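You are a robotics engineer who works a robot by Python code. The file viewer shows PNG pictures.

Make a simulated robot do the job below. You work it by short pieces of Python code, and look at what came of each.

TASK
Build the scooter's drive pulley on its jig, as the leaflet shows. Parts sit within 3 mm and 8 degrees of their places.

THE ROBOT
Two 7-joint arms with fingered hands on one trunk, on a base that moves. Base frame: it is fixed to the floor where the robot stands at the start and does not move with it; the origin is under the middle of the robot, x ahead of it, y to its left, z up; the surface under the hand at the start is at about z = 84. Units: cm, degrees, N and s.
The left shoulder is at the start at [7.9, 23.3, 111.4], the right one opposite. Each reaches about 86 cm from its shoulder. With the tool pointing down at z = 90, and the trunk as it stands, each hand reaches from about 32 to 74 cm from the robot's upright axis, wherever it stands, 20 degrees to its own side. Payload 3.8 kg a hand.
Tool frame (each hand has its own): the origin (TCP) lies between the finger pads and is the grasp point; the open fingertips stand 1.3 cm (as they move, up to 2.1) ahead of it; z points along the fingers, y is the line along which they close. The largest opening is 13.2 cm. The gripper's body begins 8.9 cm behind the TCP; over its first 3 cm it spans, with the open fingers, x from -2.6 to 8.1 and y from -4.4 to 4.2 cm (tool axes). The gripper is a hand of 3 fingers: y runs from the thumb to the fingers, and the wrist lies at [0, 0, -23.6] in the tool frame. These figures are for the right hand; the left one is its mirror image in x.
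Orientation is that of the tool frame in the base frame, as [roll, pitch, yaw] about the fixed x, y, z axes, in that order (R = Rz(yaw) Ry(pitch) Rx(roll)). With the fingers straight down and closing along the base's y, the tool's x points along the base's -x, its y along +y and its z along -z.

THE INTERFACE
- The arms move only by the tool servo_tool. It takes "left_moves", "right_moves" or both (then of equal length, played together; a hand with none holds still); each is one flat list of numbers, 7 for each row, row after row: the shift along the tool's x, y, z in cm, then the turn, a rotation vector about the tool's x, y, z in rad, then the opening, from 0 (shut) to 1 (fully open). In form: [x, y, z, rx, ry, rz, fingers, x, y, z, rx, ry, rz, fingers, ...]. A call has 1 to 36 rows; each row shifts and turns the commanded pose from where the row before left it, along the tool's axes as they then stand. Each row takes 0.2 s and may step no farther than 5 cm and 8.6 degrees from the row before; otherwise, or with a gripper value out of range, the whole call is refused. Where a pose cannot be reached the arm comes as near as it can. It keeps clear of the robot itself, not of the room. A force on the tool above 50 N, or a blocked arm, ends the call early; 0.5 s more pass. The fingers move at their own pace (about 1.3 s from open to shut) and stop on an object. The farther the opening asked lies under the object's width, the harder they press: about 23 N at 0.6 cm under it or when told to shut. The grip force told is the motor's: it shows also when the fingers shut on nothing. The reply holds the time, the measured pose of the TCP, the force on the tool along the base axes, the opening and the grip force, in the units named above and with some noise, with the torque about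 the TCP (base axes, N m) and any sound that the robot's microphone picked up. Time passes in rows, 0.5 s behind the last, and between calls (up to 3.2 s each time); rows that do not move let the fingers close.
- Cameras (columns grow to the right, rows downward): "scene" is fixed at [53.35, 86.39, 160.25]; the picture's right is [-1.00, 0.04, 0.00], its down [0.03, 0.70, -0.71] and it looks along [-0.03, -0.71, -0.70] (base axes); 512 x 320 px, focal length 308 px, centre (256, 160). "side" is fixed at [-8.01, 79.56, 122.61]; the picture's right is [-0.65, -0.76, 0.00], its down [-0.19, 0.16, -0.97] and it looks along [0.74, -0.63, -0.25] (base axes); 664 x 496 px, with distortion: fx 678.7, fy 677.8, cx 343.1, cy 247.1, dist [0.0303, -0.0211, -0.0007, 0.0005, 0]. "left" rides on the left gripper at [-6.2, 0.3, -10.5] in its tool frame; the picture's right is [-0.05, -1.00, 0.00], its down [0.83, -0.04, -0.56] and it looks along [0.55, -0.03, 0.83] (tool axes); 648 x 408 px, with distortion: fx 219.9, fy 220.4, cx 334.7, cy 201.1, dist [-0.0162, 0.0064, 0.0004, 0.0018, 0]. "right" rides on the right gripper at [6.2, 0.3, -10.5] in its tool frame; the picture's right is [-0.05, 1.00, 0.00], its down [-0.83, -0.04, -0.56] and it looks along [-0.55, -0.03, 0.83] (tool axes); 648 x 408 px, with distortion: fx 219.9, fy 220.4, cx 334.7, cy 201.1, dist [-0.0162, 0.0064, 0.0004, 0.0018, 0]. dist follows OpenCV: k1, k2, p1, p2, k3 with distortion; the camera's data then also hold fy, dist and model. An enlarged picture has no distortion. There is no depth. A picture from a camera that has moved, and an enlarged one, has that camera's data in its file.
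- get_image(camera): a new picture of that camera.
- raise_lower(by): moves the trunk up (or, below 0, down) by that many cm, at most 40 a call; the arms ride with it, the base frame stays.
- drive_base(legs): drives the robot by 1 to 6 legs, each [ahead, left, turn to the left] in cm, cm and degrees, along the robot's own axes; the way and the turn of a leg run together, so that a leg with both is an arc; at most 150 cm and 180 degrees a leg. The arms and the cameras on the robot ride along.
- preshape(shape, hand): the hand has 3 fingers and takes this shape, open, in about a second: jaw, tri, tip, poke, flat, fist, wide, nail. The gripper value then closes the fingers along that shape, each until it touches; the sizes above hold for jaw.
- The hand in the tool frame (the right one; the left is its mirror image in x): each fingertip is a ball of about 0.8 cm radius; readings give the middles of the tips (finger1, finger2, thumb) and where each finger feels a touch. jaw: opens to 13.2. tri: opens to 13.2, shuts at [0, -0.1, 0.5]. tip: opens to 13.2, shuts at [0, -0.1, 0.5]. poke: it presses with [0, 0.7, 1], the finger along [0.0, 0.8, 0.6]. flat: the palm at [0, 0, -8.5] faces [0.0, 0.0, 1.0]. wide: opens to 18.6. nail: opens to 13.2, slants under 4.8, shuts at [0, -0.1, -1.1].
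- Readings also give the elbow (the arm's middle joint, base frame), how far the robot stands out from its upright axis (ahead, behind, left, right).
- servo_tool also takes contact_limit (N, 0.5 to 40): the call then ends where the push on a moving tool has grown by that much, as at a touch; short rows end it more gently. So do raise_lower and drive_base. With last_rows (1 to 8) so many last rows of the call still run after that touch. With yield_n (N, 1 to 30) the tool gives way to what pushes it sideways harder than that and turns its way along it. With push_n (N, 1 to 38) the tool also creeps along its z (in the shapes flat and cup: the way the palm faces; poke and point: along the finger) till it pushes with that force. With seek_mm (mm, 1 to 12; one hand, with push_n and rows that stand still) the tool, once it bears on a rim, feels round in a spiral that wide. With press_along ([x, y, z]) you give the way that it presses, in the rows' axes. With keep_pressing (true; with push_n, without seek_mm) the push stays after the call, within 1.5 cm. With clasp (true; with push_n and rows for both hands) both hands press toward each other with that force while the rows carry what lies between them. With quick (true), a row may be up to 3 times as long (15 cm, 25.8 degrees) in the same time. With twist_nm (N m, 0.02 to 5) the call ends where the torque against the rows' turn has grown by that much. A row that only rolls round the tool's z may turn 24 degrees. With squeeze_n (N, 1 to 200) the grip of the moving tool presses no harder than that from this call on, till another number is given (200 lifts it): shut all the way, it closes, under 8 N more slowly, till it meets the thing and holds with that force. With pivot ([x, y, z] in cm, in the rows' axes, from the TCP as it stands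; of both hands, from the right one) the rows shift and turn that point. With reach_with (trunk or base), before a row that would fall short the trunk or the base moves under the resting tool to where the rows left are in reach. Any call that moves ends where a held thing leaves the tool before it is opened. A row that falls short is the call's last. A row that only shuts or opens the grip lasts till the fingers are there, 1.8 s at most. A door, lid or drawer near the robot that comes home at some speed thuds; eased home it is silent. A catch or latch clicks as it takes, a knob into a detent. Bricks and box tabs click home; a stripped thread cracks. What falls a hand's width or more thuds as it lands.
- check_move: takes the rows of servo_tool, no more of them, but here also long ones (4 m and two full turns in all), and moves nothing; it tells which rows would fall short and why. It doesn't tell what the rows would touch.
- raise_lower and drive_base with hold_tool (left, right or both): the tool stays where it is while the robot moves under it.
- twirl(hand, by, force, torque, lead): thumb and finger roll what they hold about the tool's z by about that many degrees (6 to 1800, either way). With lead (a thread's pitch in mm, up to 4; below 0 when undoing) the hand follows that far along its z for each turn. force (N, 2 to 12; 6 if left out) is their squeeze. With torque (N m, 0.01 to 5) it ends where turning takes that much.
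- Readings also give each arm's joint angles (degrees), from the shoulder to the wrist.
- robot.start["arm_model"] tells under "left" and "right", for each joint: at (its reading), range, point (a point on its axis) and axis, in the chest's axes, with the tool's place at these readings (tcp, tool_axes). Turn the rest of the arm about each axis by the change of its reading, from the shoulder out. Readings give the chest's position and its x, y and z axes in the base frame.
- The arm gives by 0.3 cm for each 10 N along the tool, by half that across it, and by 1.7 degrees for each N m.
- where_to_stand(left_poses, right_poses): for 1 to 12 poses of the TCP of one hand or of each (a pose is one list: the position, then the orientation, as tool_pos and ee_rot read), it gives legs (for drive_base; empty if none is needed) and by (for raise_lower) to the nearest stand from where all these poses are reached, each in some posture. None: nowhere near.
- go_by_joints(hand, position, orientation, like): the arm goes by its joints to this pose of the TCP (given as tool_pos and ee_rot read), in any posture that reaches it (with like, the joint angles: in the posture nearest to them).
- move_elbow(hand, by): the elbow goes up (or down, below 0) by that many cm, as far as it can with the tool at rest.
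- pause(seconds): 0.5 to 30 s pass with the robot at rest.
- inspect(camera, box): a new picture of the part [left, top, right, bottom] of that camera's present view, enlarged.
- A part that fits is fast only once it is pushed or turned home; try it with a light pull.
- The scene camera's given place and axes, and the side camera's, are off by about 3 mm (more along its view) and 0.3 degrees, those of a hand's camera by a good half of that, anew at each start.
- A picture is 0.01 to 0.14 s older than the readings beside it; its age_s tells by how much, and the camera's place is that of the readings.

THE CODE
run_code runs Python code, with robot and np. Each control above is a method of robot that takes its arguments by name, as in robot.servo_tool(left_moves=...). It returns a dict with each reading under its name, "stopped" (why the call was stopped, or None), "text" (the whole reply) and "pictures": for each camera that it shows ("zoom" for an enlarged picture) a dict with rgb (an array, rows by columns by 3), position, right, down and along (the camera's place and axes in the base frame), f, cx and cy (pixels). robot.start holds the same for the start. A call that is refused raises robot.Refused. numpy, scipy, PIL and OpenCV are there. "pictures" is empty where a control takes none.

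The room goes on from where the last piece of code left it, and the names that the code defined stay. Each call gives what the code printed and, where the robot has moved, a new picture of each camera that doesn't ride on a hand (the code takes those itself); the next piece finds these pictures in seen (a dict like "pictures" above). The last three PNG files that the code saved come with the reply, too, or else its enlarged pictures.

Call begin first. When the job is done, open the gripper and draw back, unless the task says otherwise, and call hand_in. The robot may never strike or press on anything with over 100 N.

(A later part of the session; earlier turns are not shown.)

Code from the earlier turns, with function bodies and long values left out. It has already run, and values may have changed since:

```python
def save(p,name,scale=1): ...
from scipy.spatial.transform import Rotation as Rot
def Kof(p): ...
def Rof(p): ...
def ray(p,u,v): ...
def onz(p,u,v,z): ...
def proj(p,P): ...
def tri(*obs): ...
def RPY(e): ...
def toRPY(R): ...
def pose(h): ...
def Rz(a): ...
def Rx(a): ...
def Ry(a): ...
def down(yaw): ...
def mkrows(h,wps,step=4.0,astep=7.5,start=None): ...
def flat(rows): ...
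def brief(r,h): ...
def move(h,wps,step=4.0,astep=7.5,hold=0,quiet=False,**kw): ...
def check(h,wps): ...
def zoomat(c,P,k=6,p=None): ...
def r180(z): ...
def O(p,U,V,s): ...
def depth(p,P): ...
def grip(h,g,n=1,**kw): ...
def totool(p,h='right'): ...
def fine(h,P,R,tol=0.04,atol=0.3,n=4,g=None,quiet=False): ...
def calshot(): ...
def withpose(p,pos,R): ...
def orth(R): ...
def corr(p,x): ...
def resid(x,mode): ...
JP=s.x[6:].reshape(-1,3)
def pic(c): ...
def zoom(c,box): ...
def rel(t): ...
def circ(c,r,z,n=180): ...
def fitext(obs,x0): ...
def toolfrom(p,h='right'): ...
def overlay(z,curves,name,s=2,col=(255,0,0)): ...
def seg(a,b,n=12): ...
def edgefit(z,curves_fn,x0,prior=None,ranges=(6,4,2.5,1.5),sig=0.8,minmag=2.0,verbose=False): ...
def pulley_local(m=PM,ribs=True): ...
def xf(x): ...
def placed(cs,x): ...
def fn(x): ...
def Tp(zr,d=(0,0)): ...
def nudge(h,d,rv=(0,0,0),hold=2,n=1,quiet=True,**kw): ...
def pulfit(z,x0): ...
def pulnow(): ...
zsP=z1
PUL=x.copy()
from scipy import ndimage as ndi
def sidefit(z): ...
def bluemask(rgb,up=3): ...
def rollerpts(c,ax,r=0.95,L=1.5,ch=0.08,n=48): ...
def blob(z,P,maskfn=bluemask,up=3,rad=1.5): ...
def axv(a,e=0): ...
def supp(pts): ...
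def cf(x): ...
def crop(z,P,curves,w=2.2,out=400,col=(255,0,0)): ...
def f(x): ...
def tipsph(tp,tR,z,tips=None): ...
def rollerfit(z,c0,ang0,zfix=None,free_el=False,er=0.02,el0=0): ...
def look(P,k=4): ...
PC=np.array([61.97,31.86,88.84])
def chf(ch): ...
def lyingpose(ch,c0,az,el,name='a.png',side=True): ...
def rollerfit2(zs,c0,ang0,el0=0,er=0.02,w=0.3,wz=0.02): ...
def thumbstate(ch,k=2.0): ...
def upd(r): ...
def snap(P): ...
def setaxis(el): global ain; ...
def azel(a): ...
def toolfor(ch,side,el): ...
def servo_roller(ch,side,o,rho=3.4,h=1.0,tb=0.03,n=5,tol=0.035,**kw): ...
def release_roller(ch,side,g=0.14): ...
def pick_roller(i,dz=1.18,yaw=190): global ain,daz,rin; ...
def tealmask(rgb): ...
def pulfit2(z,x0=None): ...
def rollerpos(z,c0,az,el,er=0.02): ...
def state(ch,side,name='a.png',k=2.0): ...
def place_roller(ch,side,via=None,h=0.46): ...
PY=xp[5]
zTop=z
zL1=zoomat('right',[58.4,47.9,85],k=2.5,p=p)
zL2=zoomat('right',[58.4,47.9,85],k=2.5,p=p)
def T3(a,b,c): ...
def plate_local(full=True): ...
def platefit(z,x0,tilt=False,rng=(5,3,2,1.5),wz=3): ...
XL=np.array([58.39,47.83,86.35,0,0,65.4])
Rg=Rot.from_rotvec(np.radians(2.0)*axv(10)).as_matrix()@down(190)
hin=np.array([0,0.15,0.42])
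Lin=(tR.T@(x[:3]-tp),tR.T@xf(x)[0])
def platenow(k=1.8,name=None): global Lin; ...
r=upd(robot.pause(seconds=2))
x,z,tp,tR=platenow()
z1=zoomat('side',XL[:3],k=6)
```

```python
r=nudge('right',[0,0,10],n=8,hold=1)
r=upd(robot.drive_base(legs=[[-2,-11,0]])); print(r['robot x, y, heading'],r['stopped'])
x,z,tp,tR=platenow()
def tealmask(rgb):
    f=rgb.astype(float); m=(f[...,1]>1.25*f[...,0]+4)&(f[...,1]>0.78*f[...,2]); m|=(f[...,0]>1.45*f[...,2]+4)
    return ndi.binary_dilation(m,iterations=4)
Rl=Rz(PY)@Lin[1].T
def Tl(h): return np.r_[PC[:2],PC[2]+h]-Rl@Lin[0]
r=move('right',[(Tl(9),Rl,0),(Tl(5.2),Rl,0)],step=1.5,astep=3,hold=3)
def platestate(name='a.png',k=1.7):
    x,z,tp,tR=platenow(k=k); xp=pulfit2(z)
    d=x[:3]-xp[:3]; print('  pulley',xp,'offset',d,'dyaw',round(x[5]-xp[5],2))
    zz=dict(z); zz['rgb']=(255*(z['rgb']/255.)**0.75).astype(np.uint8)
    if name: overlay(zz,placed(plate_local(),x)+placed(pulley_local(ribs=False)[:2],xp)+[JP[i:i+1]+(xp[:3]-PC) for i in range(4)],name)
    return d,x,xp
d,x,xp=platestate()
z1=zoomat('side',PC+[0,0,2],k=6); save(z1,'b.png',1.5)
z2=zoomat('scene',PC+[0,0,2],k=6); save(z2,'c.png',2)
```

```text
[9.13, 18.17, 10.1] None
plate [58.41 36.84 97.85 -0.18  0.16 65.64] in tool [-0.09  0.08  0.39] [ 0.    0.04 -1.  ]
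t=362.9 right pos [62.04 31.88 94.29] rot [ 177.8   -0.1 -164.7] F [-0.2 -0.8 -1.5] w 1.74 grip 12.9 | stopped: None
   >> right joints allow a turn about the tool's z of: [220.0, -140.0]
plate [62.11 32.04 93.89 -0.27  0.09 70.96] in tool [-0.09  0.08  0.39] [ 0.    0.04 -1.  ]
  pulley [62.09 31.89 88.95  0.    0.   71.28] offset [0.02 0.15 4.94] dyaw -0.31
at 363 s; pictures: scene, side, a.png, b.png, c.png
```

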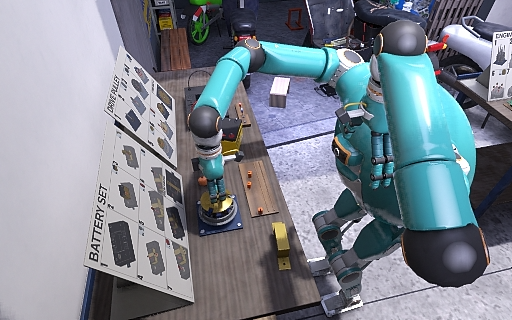

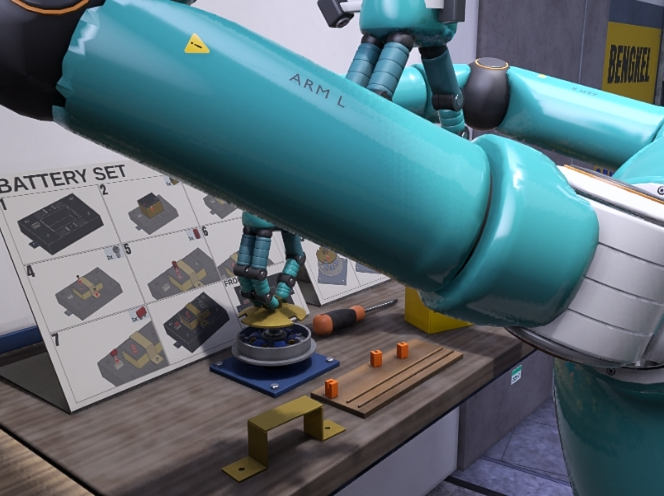

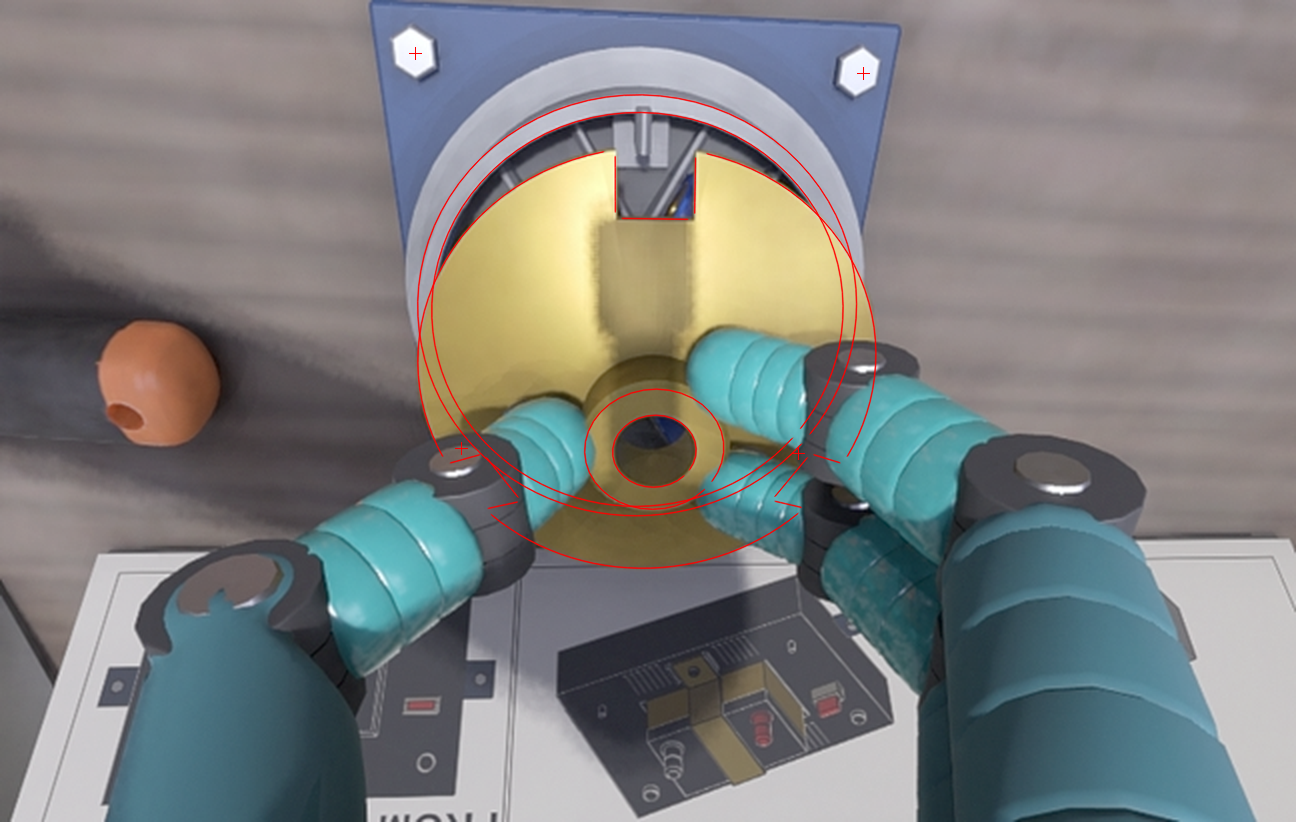

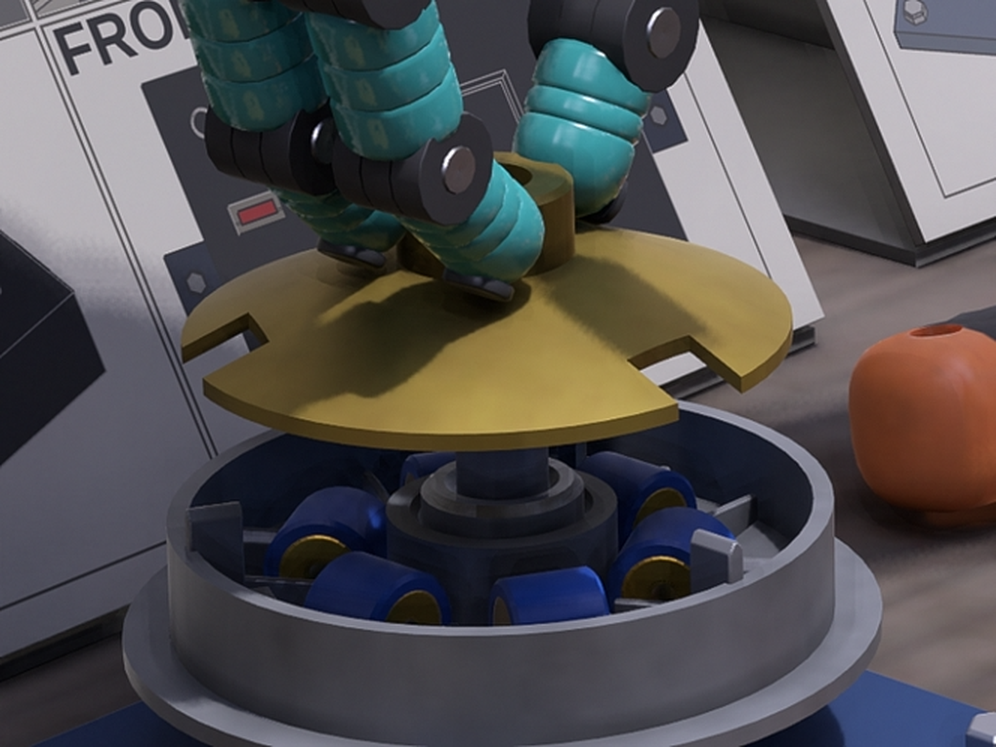

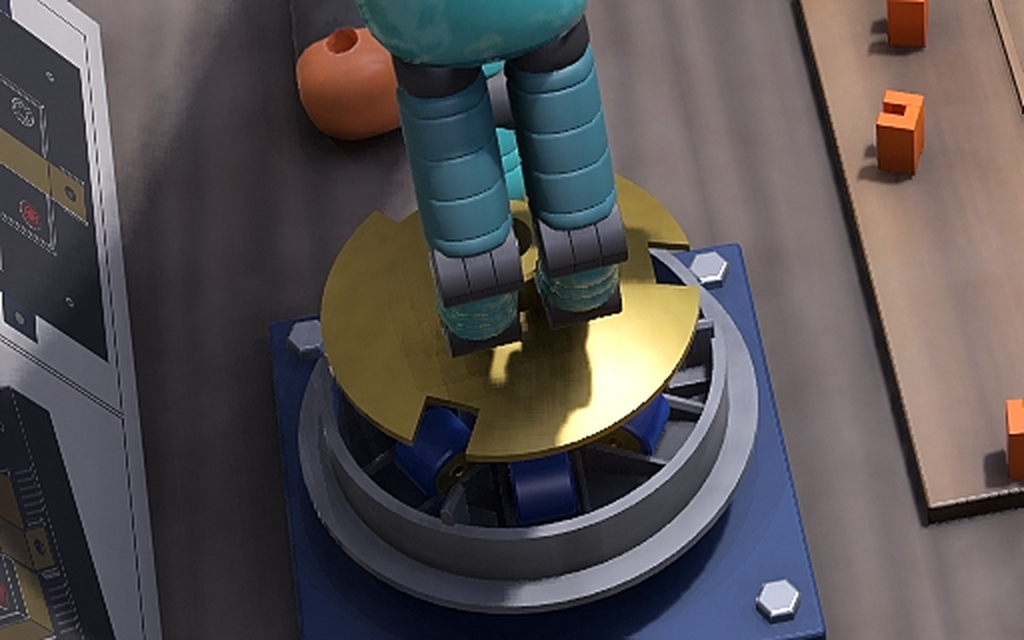

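```python
goal=np.array([-0.04,-0.03])
for i in range(3):
    e=goal-d[:2]
    if np.linalg.norm(e)<0.06 and i>0: break
    r=nudge('right',np.r_[e*(1 if i==0 else 0.7),4.6-d[2]],hold=2,contact_limit=2.5)
    d,x,xp=platestate(None)
z1=zoomat('side',PC+[0,0,2],k=6); save(z1,'c.png',1.5)
r=nudge('right',[0,0,-1.5],n=7,hold=2,contact_limit=3,quiet=False); print(r.get('right_mean force'))
d,x,xp=platestate()
z1=zoomat('side',PC+[0,0,2],k=6); save(z1,'b.png',1.5)
```

```text
plate [62.02 31.99 93.65 -0.27  0.21 70.91] in tool [-0.09  0.08  0.39] [-0.    0.04 -1.  ]
  pulley [62.02 31.98 88.88  0.    0.   71.18] offset [-0.    0.01  4.77] dyaw -0.28
t=365.7 right pos [62.   31.66 92.38] rot [ 177.8   -0.1 -164.7] F [ 0.6  0.7 -2.1] w 1.74 grip 13.5 | stopped: None
   >> right joints allow a turn about the tool's z of: [220.0, -140.0]
[0.29, 0.18, -1.38]
plate [61.93 31.85 92.06 -0.18 -0.22 70.72] in tool [-0.09  0.09  0.38] [ 0.01  0.04 -1.  ]
  pulley [61.94 31.91 88.92  0.    0.   70.87] offset [-0.02 -0.06  3.14] dyaw -0.15
at 366 s; pictures: scene, side, c.png, a.png, b.png
```

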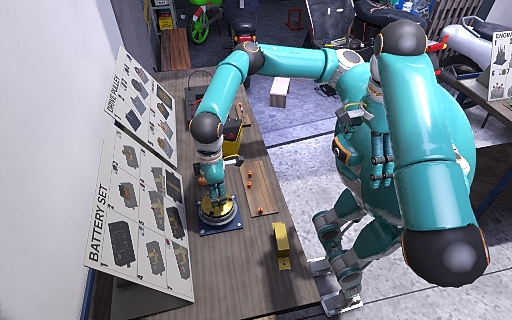

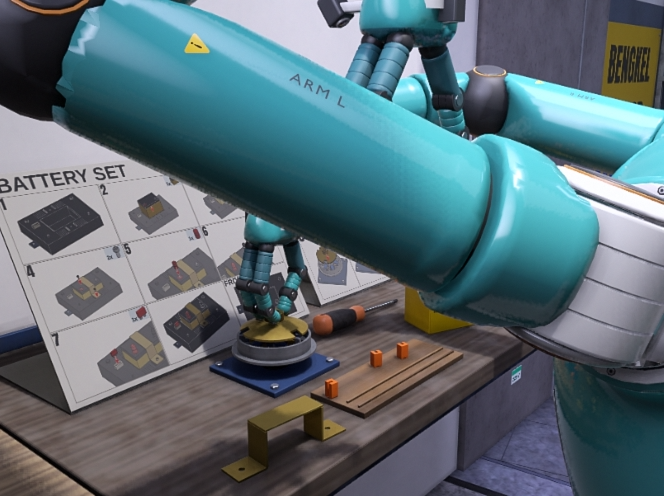

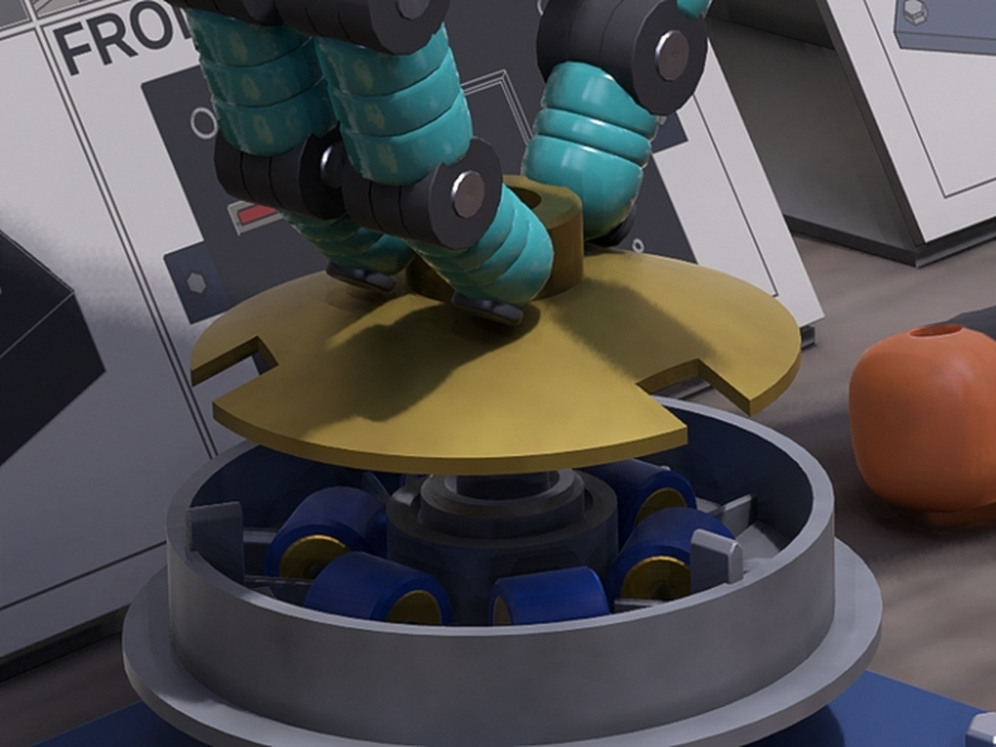

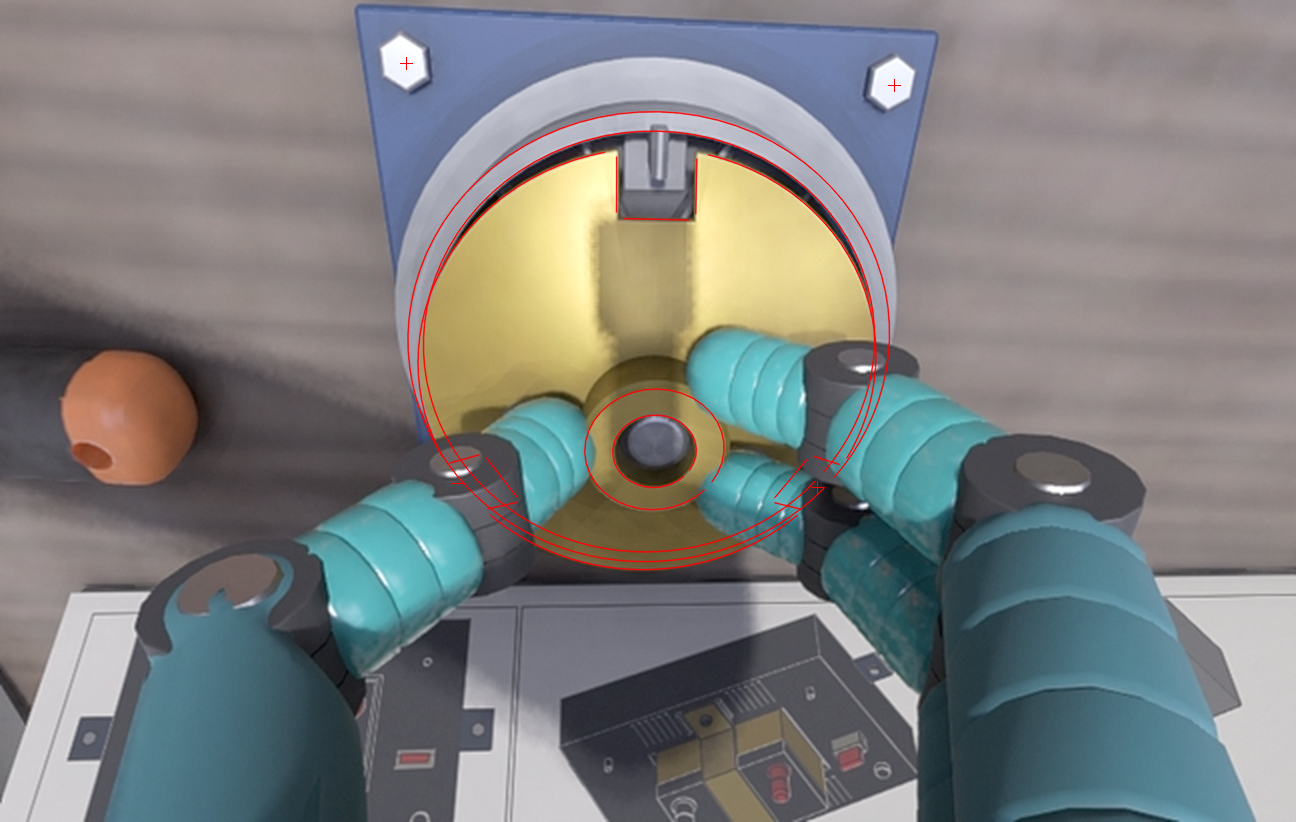

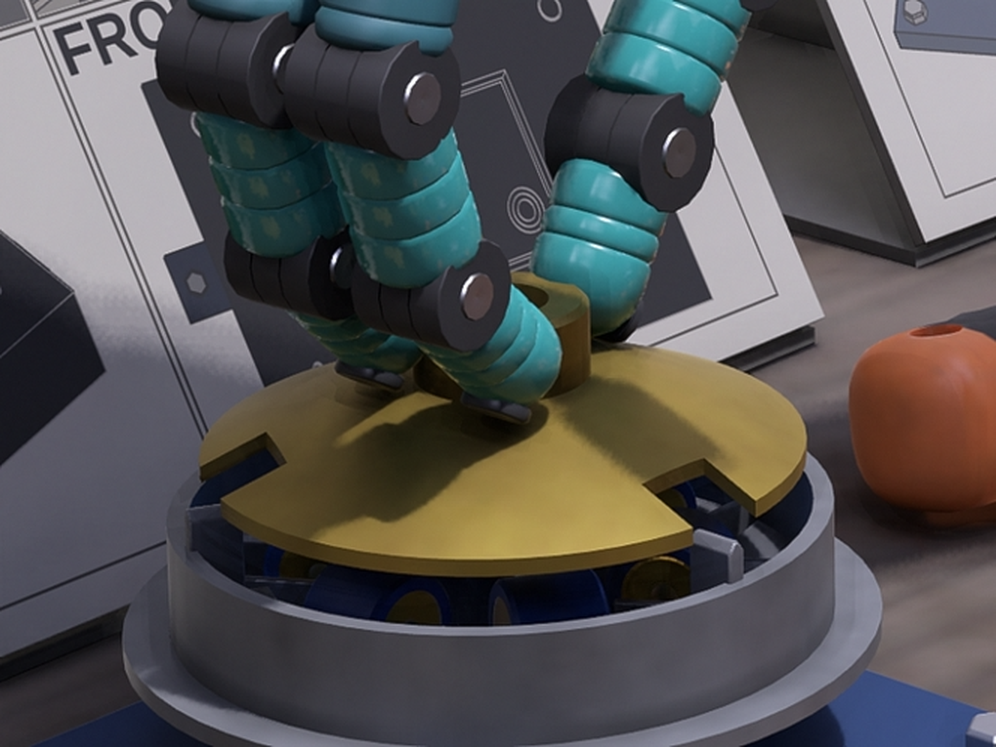

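```python
r=nudge('right',[0,0.02,-1.9],n=9,hold=2,contact_limit=3,quiet=False); print(r.get('right_mean force'))
r=upd(robot.pause(seconds=0.6)); print(r.get('right_mean force'))
d,x,xp=platestate()
z1=zoomat('side',PC+[0,0,1],k=6); save(z1,'b.png',1.5)
```

```text
t=368.1 right pos [61.96 31.68 91.16] rot [ 177.8   -0.1 -164.7] F [ 1.1 -0.1  1.5] w 1.72 grip 12.6 | stopped: stopped in row 9 (right hand): the force on the tool changed by as much as was asked; the commanded pose now lies on the row's line, as far along as the tool got
   >> right joints allow a turn about the tool's z of: [220.0, -140.0]
   >> stopped in row 9 (right hand): the force on the tool changed by as much as was asked; the commanded pose now lies on the row's line, as far along as the tool got
None
[0.44, -0.2, 0.15]
plate [62.01 31.79 90.63  0.27  0.19 70.82] in tool [-0.1   0.06  0.35] [ 0.    0.03 -1.  ]
  pulley [62.   31.88 88.72  0.    0.   70.85] offset [ 0.01 -0.08  1.9 ] dyaw -0.03
at 369 s; pictures: scene, side, a.png, b.png
```

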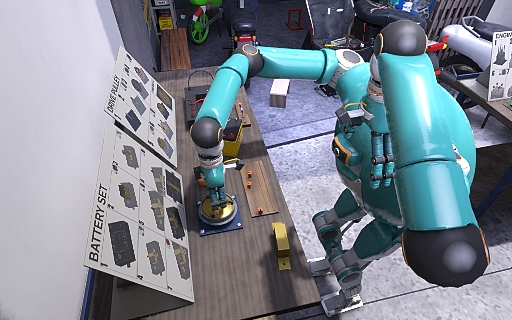

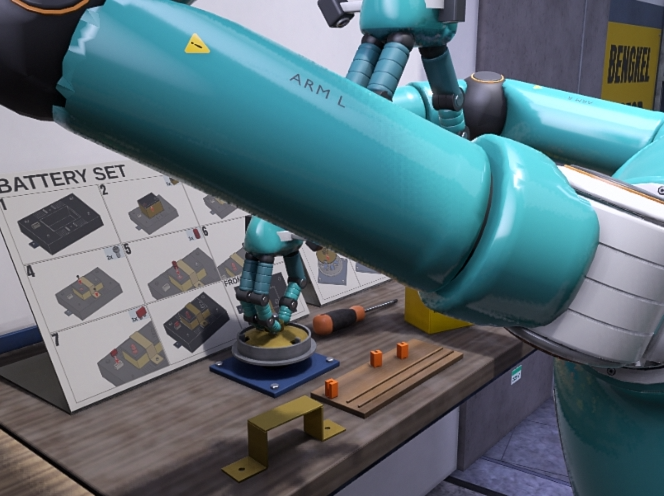

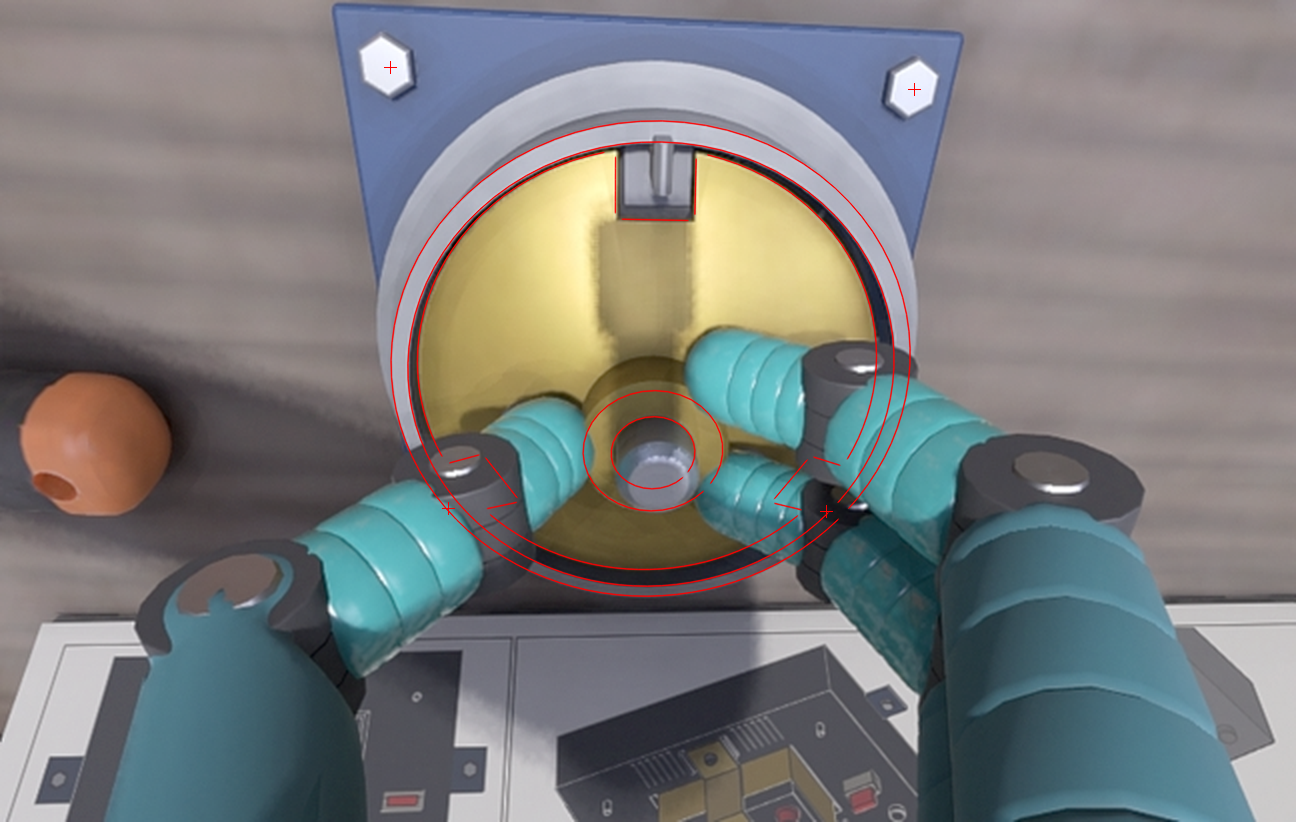

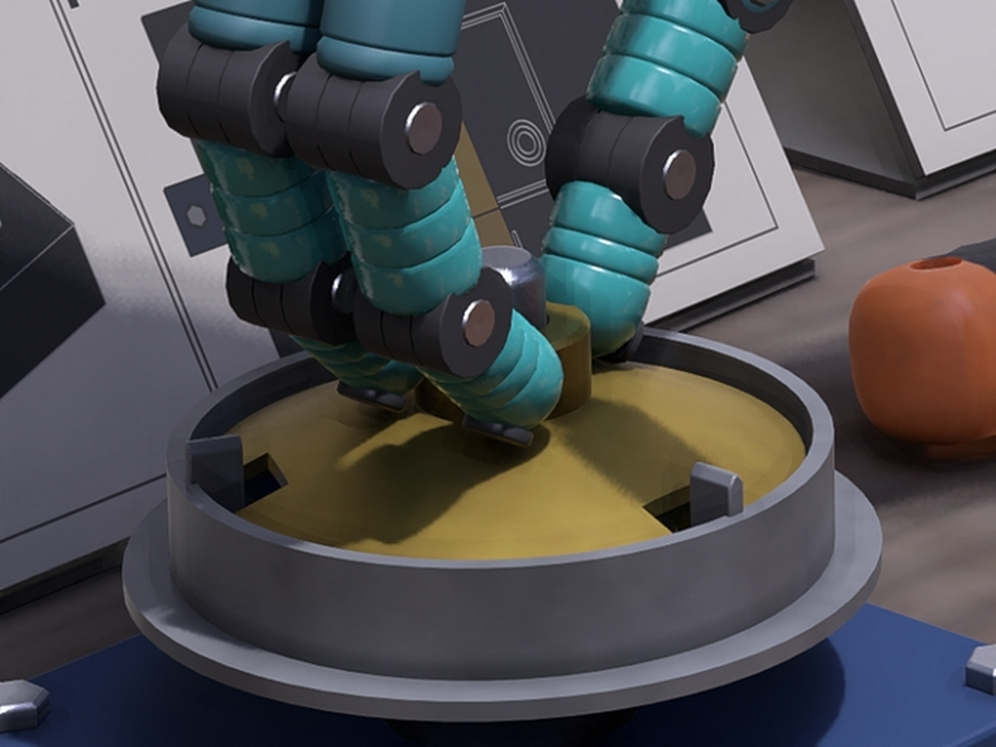

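```python
for i in range(3):
    r=nudge('right',np.r_[-d[:2]*0.8,0],hold=2); d,x,xp=platestate(None); print(r['right_mean force'])
    if np.linalg.norm(d[:2])<0.04: break
r=nudge('right',[0,0,-0.2],n=2,hold=3); print(r['right_mean force']); d,x,xp=platestate(None)
r=grip('right',0.3,n=3)
r=nudge('right',[0,0,4.5],n=4,hold=0)
r=move('right',[(PC+5*axv(10)+[0,0,8.5],down(190),1.0)],step=2,hold=3)
p=pic('right'); z=zoomat('right',PC,k=2.1,p=p); xp=pulfit2(z); x=platefit(z,np.r_[xp[:3]+[0,0,1.9],0,0,xp[5]],True); print(xp,x,x[:3]-xp[:3])
_=overlay(z,placed(plate_local(),x)+placed(pulley_local(ribs=False)[:2],xp),'a.png')
z1=zoomat('side',PC+[0,0,0.5],k=6); save(z1,'b.png',1.5)
```

```text
plate [61.96 31.77 90.72 -1.11  0.22 69.93] in tool [-0.05  0.06  0.25] [-0.01  0.06 -1.  ]
  pulley [62.   31.88 88.73  0.    0.   71.09] offset [-0.04 -0.11  2.  ] dyaw -1.15
[0.26, -0.05, -0.14]
plate [61.96 31.91 90.83 -2.25  0.29 69.22] in tool [-0.02  0.05  0.21] [-0.01  0.07 -1.  ]
  pulley [62.02 31.96 88.77  0.    0.   71.32] offset [-0.06 -0.05  2.06] dyaw -2.1
[-0.63, -0.82, 0.31]
plate [61.96 31.91 90.83 -2.35  0.28 69.25] in tool [-0.01  0.02  0.21] [-0.01  0.08 -1.  ]
  pulley [62.02 31.96 88.77  0.    0.   71.44] offset [-0.06 -0.05  2.06] dyaw -2.19
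[-0.57, -2.2, 0.14]
[-0.81, -3.59, 1.52]
plate [61.81 31.86 90.8  -2.48  0.2  69.04] in tool [-0.01 -0.02  0.21] [-0.01  0.08 -1.  ]
  pulley [61.87 31.9  88.75  0.    0.   71.33] offset [-0.06 -0.05  2.05] dyaw -2.29
t=374.2 right pos [61.94 31.73 91.14] rot [ 178.1    0.  -164.9] F [ 0.6 -0.2  0.4] w 3.91 grip 0.0 | stopped: None
   >> right joints allow a turn about the tool's z of: [220.0, -140.0]
{'right_fingertips': [[1.16, 2.84, 0.48], [-1.27, 2.74, 0.53], [-0.03, -2.93, 0.42]]}
t=376.8 right pos [66.87 32.72 97.46] rot [-179.7   -0.2 -169.7] F [0.5 0.7 0.5] w 13.16 grip 0.1 | stopped: None
   >> right joints allow a turn about the tool's z of: [220.0, -130.0]
[61.96 31.82 88.83  0.    0.   70.43] [61.99 31.81 90.73 -0.15  0.21 70.78] [ 0.04 -0.    1.91]
at 377 s; pictures: scene, side, a.png, b.png
```

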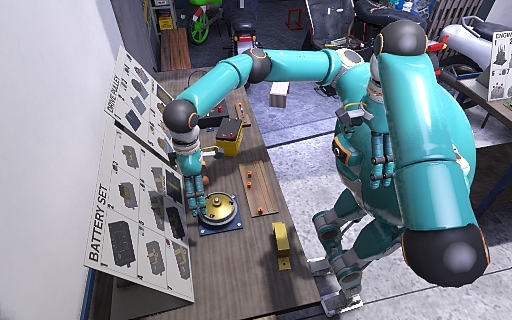

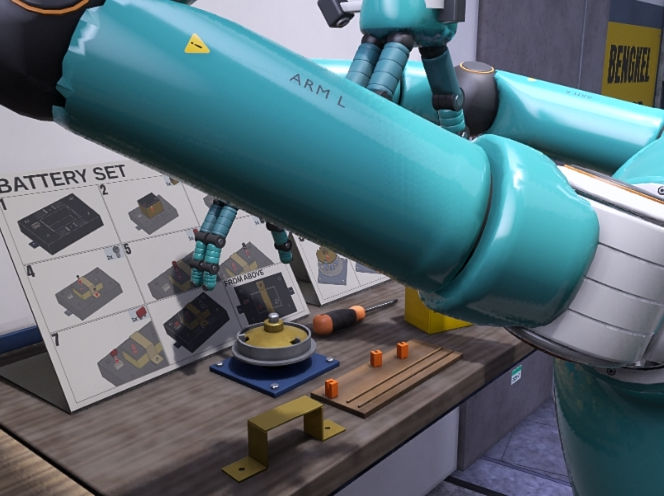

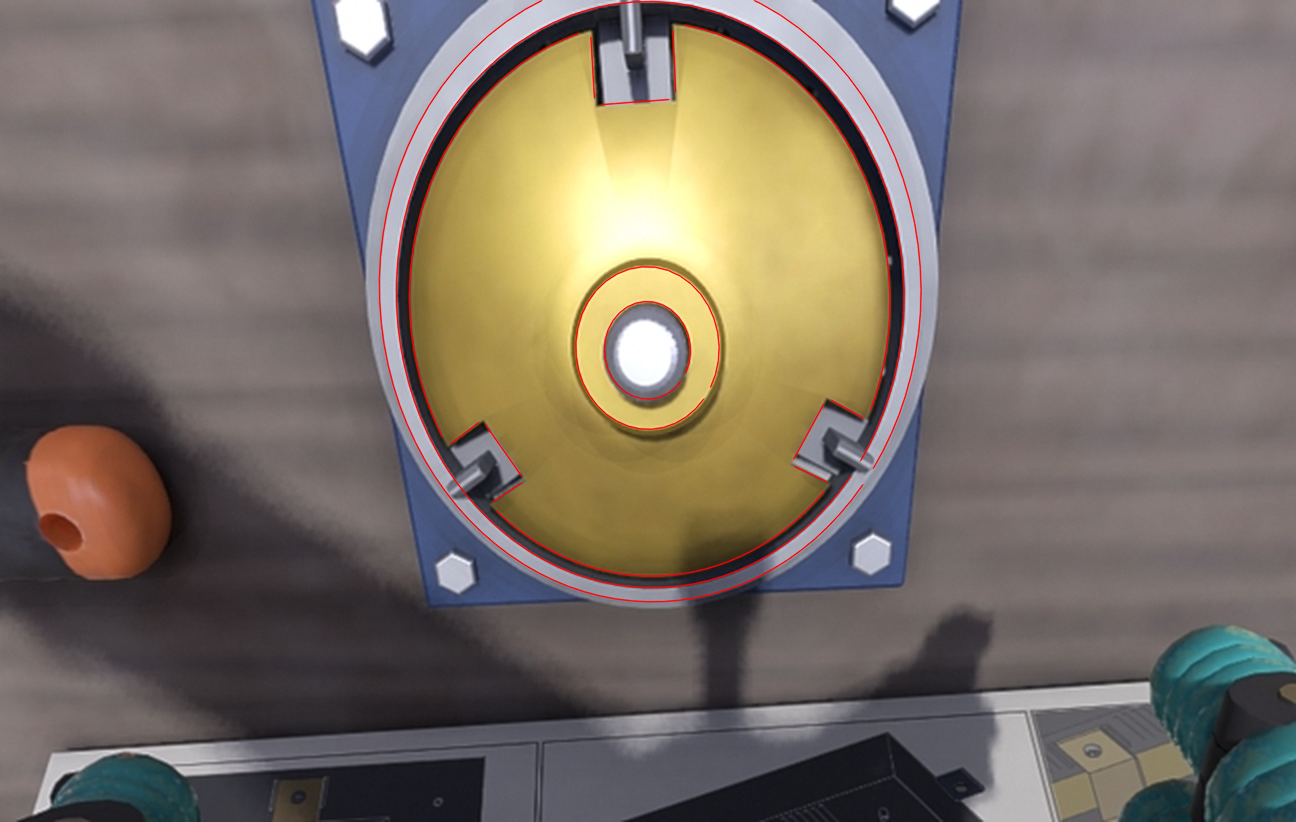

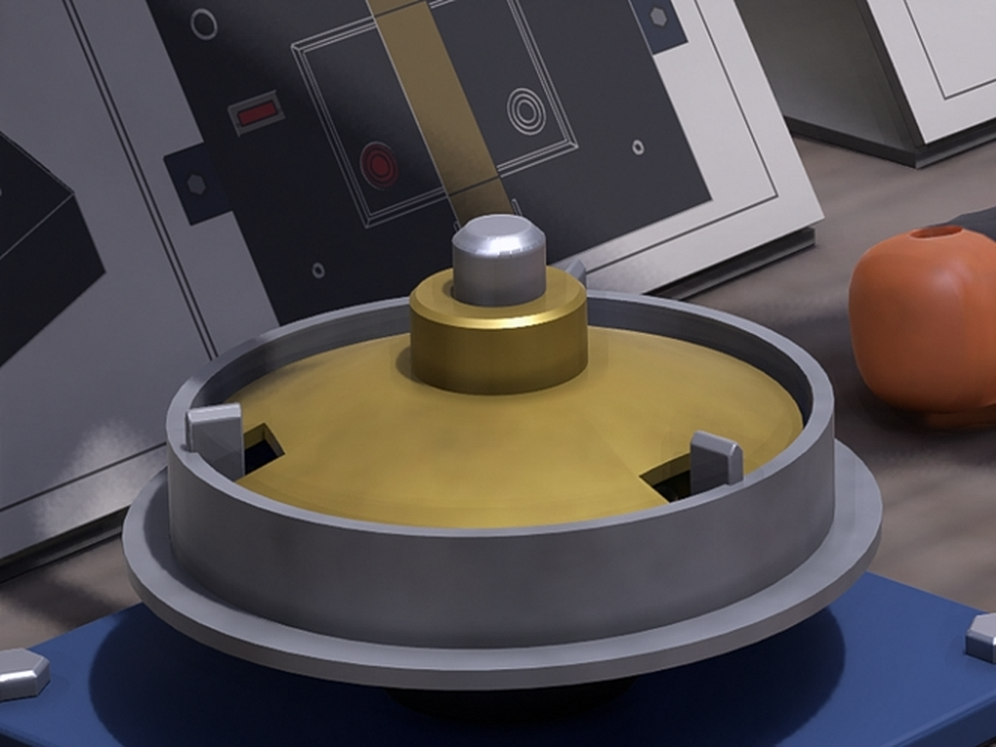

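```python
PY=70.6
r=move('right',[([56,30,96],down(150),0.5),([49.7,33.5,92],down(100),0.5)],step=2,hold=3)
p=pic('right'); zS1=zoomat('right',[49.7,32.3,85.8],k=6,p=p); save(zS1,'a.png',2)
zS1s=zoomat('side',[49.7,32.3,85.6],k=6); save(crop(zS1s,np.array([49.7,32.3,85.6]),[],w=1.6,out=800),'c.png')
r=move('right',[([51,32.3,92],down(175),0.5)],step=2,hold=3)
p=pic('right'); zS1b=zoomat('right',[49.7,32.3,85.8],k=6,p=p); save(zS1b,'b.png',2)
```

```text
t=380.1 right pos [49.78 33.47 91.98] rot [179.8  -0.2 100.2] F [-0.8 -0.3 -0.4] w 6.67 grip 0.1 | stopped: None
   >> right joints allow a turn about the tool's z of: [110.0, -260.0]
t=382.8 right pos [50.93 32.38 91.93] rot [179.8  -0.1 174.7] F [-0.8 -0.4 -0.3] w 6.67 grip 0.1 | stopped: None
   >> right joints allow a turn about the tool's z of: [190.0, -180.0]
at 383 s; pictures: scene, side, a.png, c.png, b.png
```

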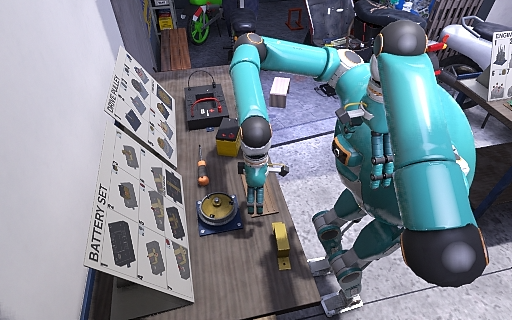

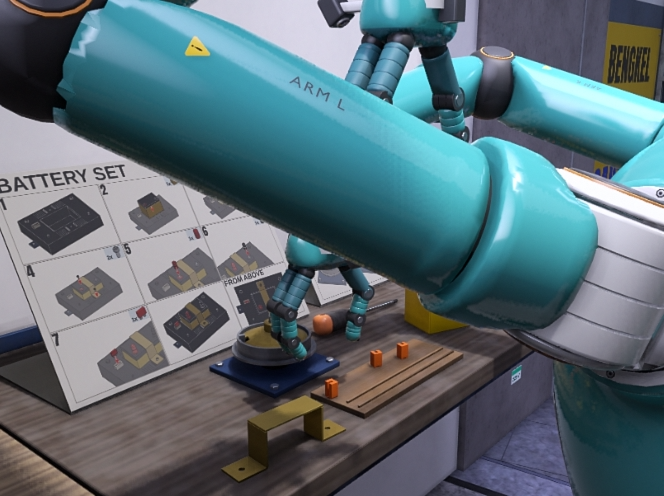

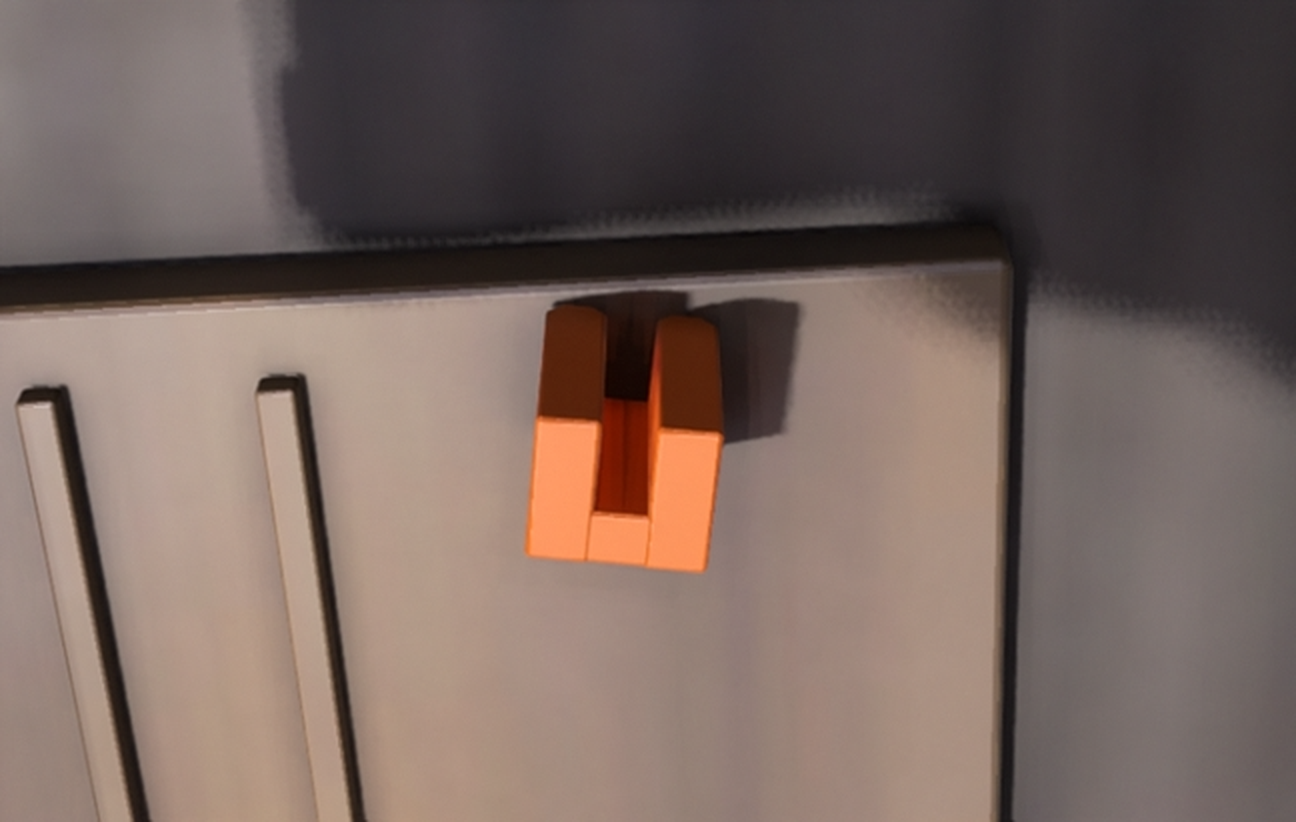

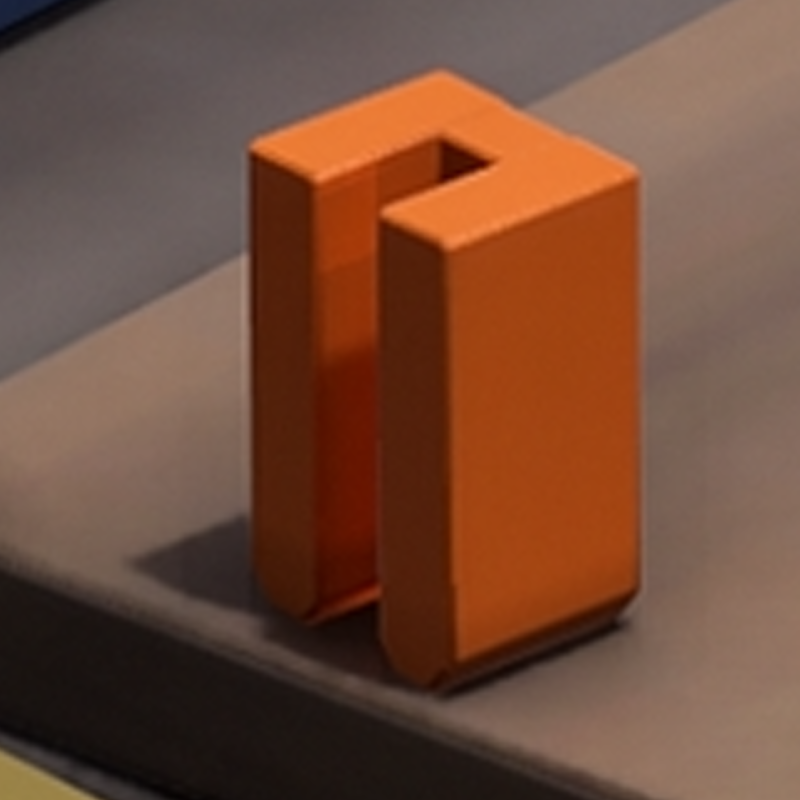

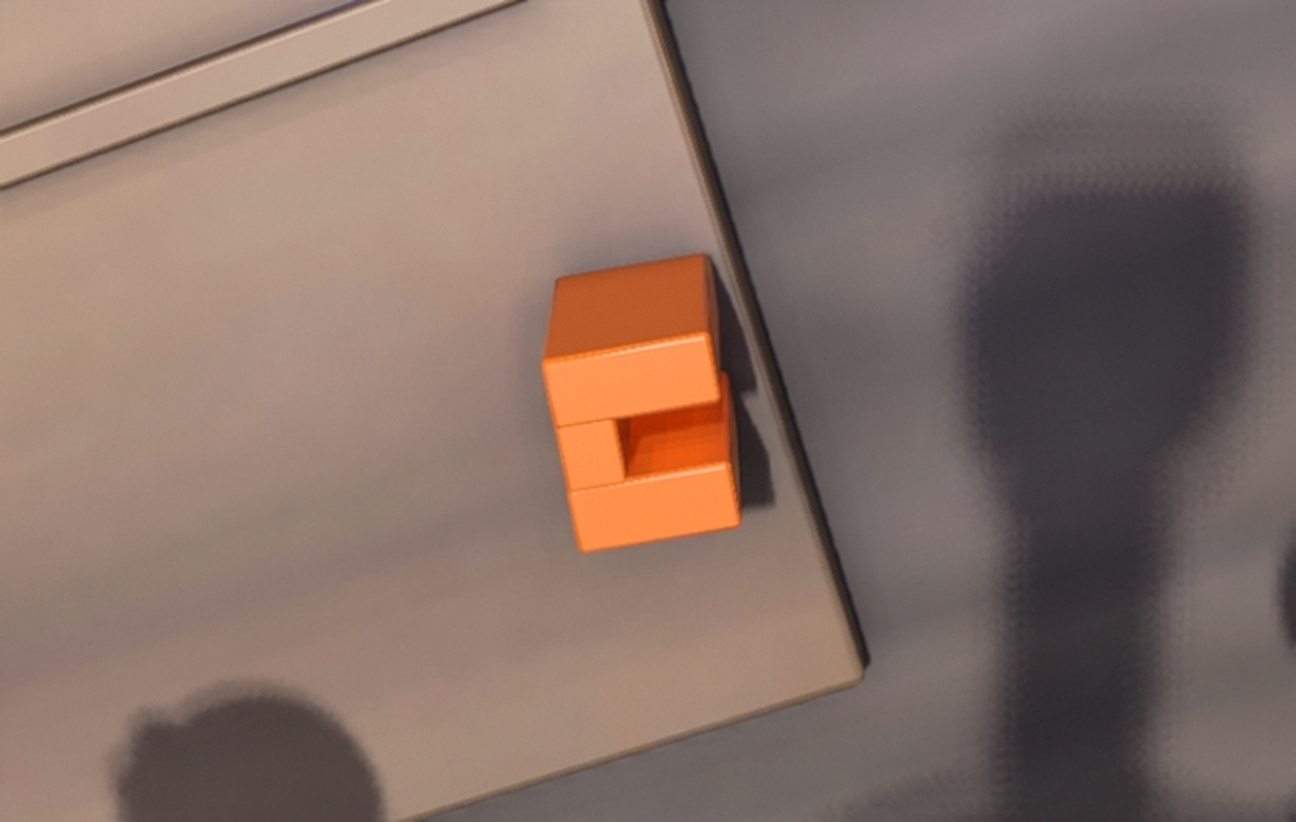

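```python
def Oc(z,P,U,V,w,out):
    uv=proj(z,P)[0]; px=z['f']/depth(z,P); s=out/(2*w*px); return (z,uv[0]+(U-out/2)/s,uv[1]+(V-out/2)/s)
Pc=np.array([49.7,32.3,85.6])
def T3(a,b,c): return tri(O(zS1,*a,2),O(zS1b,*b,2),Oc(zS1s,Pc,*c,1.6,800))
pts=dict(tipF=T3((537,417),(708,333),(447,250)),tipB=T3((724,433),(742,526),(250,149)),backF=T3((526,555),(543,360),(640,171)),backB=T3((706,572),(580,552),(441,69)),
 slotF=T3((600,422),(720,400),(381,212)),slotB=T3((660,428),(731,462),(315,183)),floorF=T3((596,513),(618,418),(499,163)),floorB=T3((648,517),(625,478),(441,135)))
for k,v in pts.items(): print(k,v)
g=lambda a,b: np.linalg.norm(pts[a][0]-pts[b][0])
print('width',g('tipF','tipB'),g('backF','backB'),'depth',g('tipF','backF'),g('tipB','backB'),'slot',g('slotF','slotB'),g('floorF','floorB'),'slot depth',g('slotF','floorF'),g('slotB','floorB'))
d=pts['tipF'][0]-pts['backF'][0]+pts['tipB'][0]-pts['backB'][0]; print('slot az',np.degrees(np.arctan2(d[1],d[0])),'centre',np.mean([pts[k][0] for k in('tipF','tipB','backF','backB')],0))
print('height',(690-245)/250/np.cos(np.radians(26)))
# post size from the earlier top view
zz=zTop; xx=pulfit2(zz,np.r_[PC,0,0,70.9])
def post_local(w=0.15,r0=3.95,r1=4.62,h=0.55):
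    cs=[]
    for k in range(3):
        Q=Rz(120*k); cs+=[np.array([[r0,-w,h],[r1,-w,h],[r1,w,h],[r0,w,h],[r0,-w,h]])@Q.T, np.array([[r0,-w,h],[r0,-w,-1],[r0,w,-1],[r0,w,h]])@Q.T]
    return cs
save(np.hstack([crop(zz,xx[:3]+4.2*axv(xx[5]+120*k),placed(post_local(),xx),w=1.2,out=430) for k in range(3)]),'a.png')
xs=pulfit2(zsP,PUL) if False else None
```

```text
tipF (array([48.96, 32.7 , 86.72]), [0.09, 0.11, 0.07])
tipB (array([50.17, 32.73, 86.72]), [0.09, 0.11, 0.07])
backF (array([48.98, 31.7 , 86.73]), [0.08, 0.11, 0.06])
backB (array([50.19, 31.72, 86.74]), [0.08, 0.1, 0.06])
slotF (array([49.36, 32.71, 86.73]), [0.08, 0.11, 0.07])
slotB (array([49.76, 32.72, 86.72]), [0.09, 0.11, 0.07])
floorF (array([49.4 , 32.08, 86.74]), [0.09, 0.11, 0.07])
floorB (array([49.76, 32.07, 86.72]), [0.09, 0.11, 0.06])
width 1.2075132419717722 1.2076195619147576 depth 0.9994092729745649 1.0102244948126302 slot 0.3921875100718521 0.3616644790497303 slot depth 0.63632913587948 0.6506092637756271
slot az 90.98474658371929 centre [49.57 32.21 86.73]
height 1.9804314540458363
at 383 s; pictures: a.png
```

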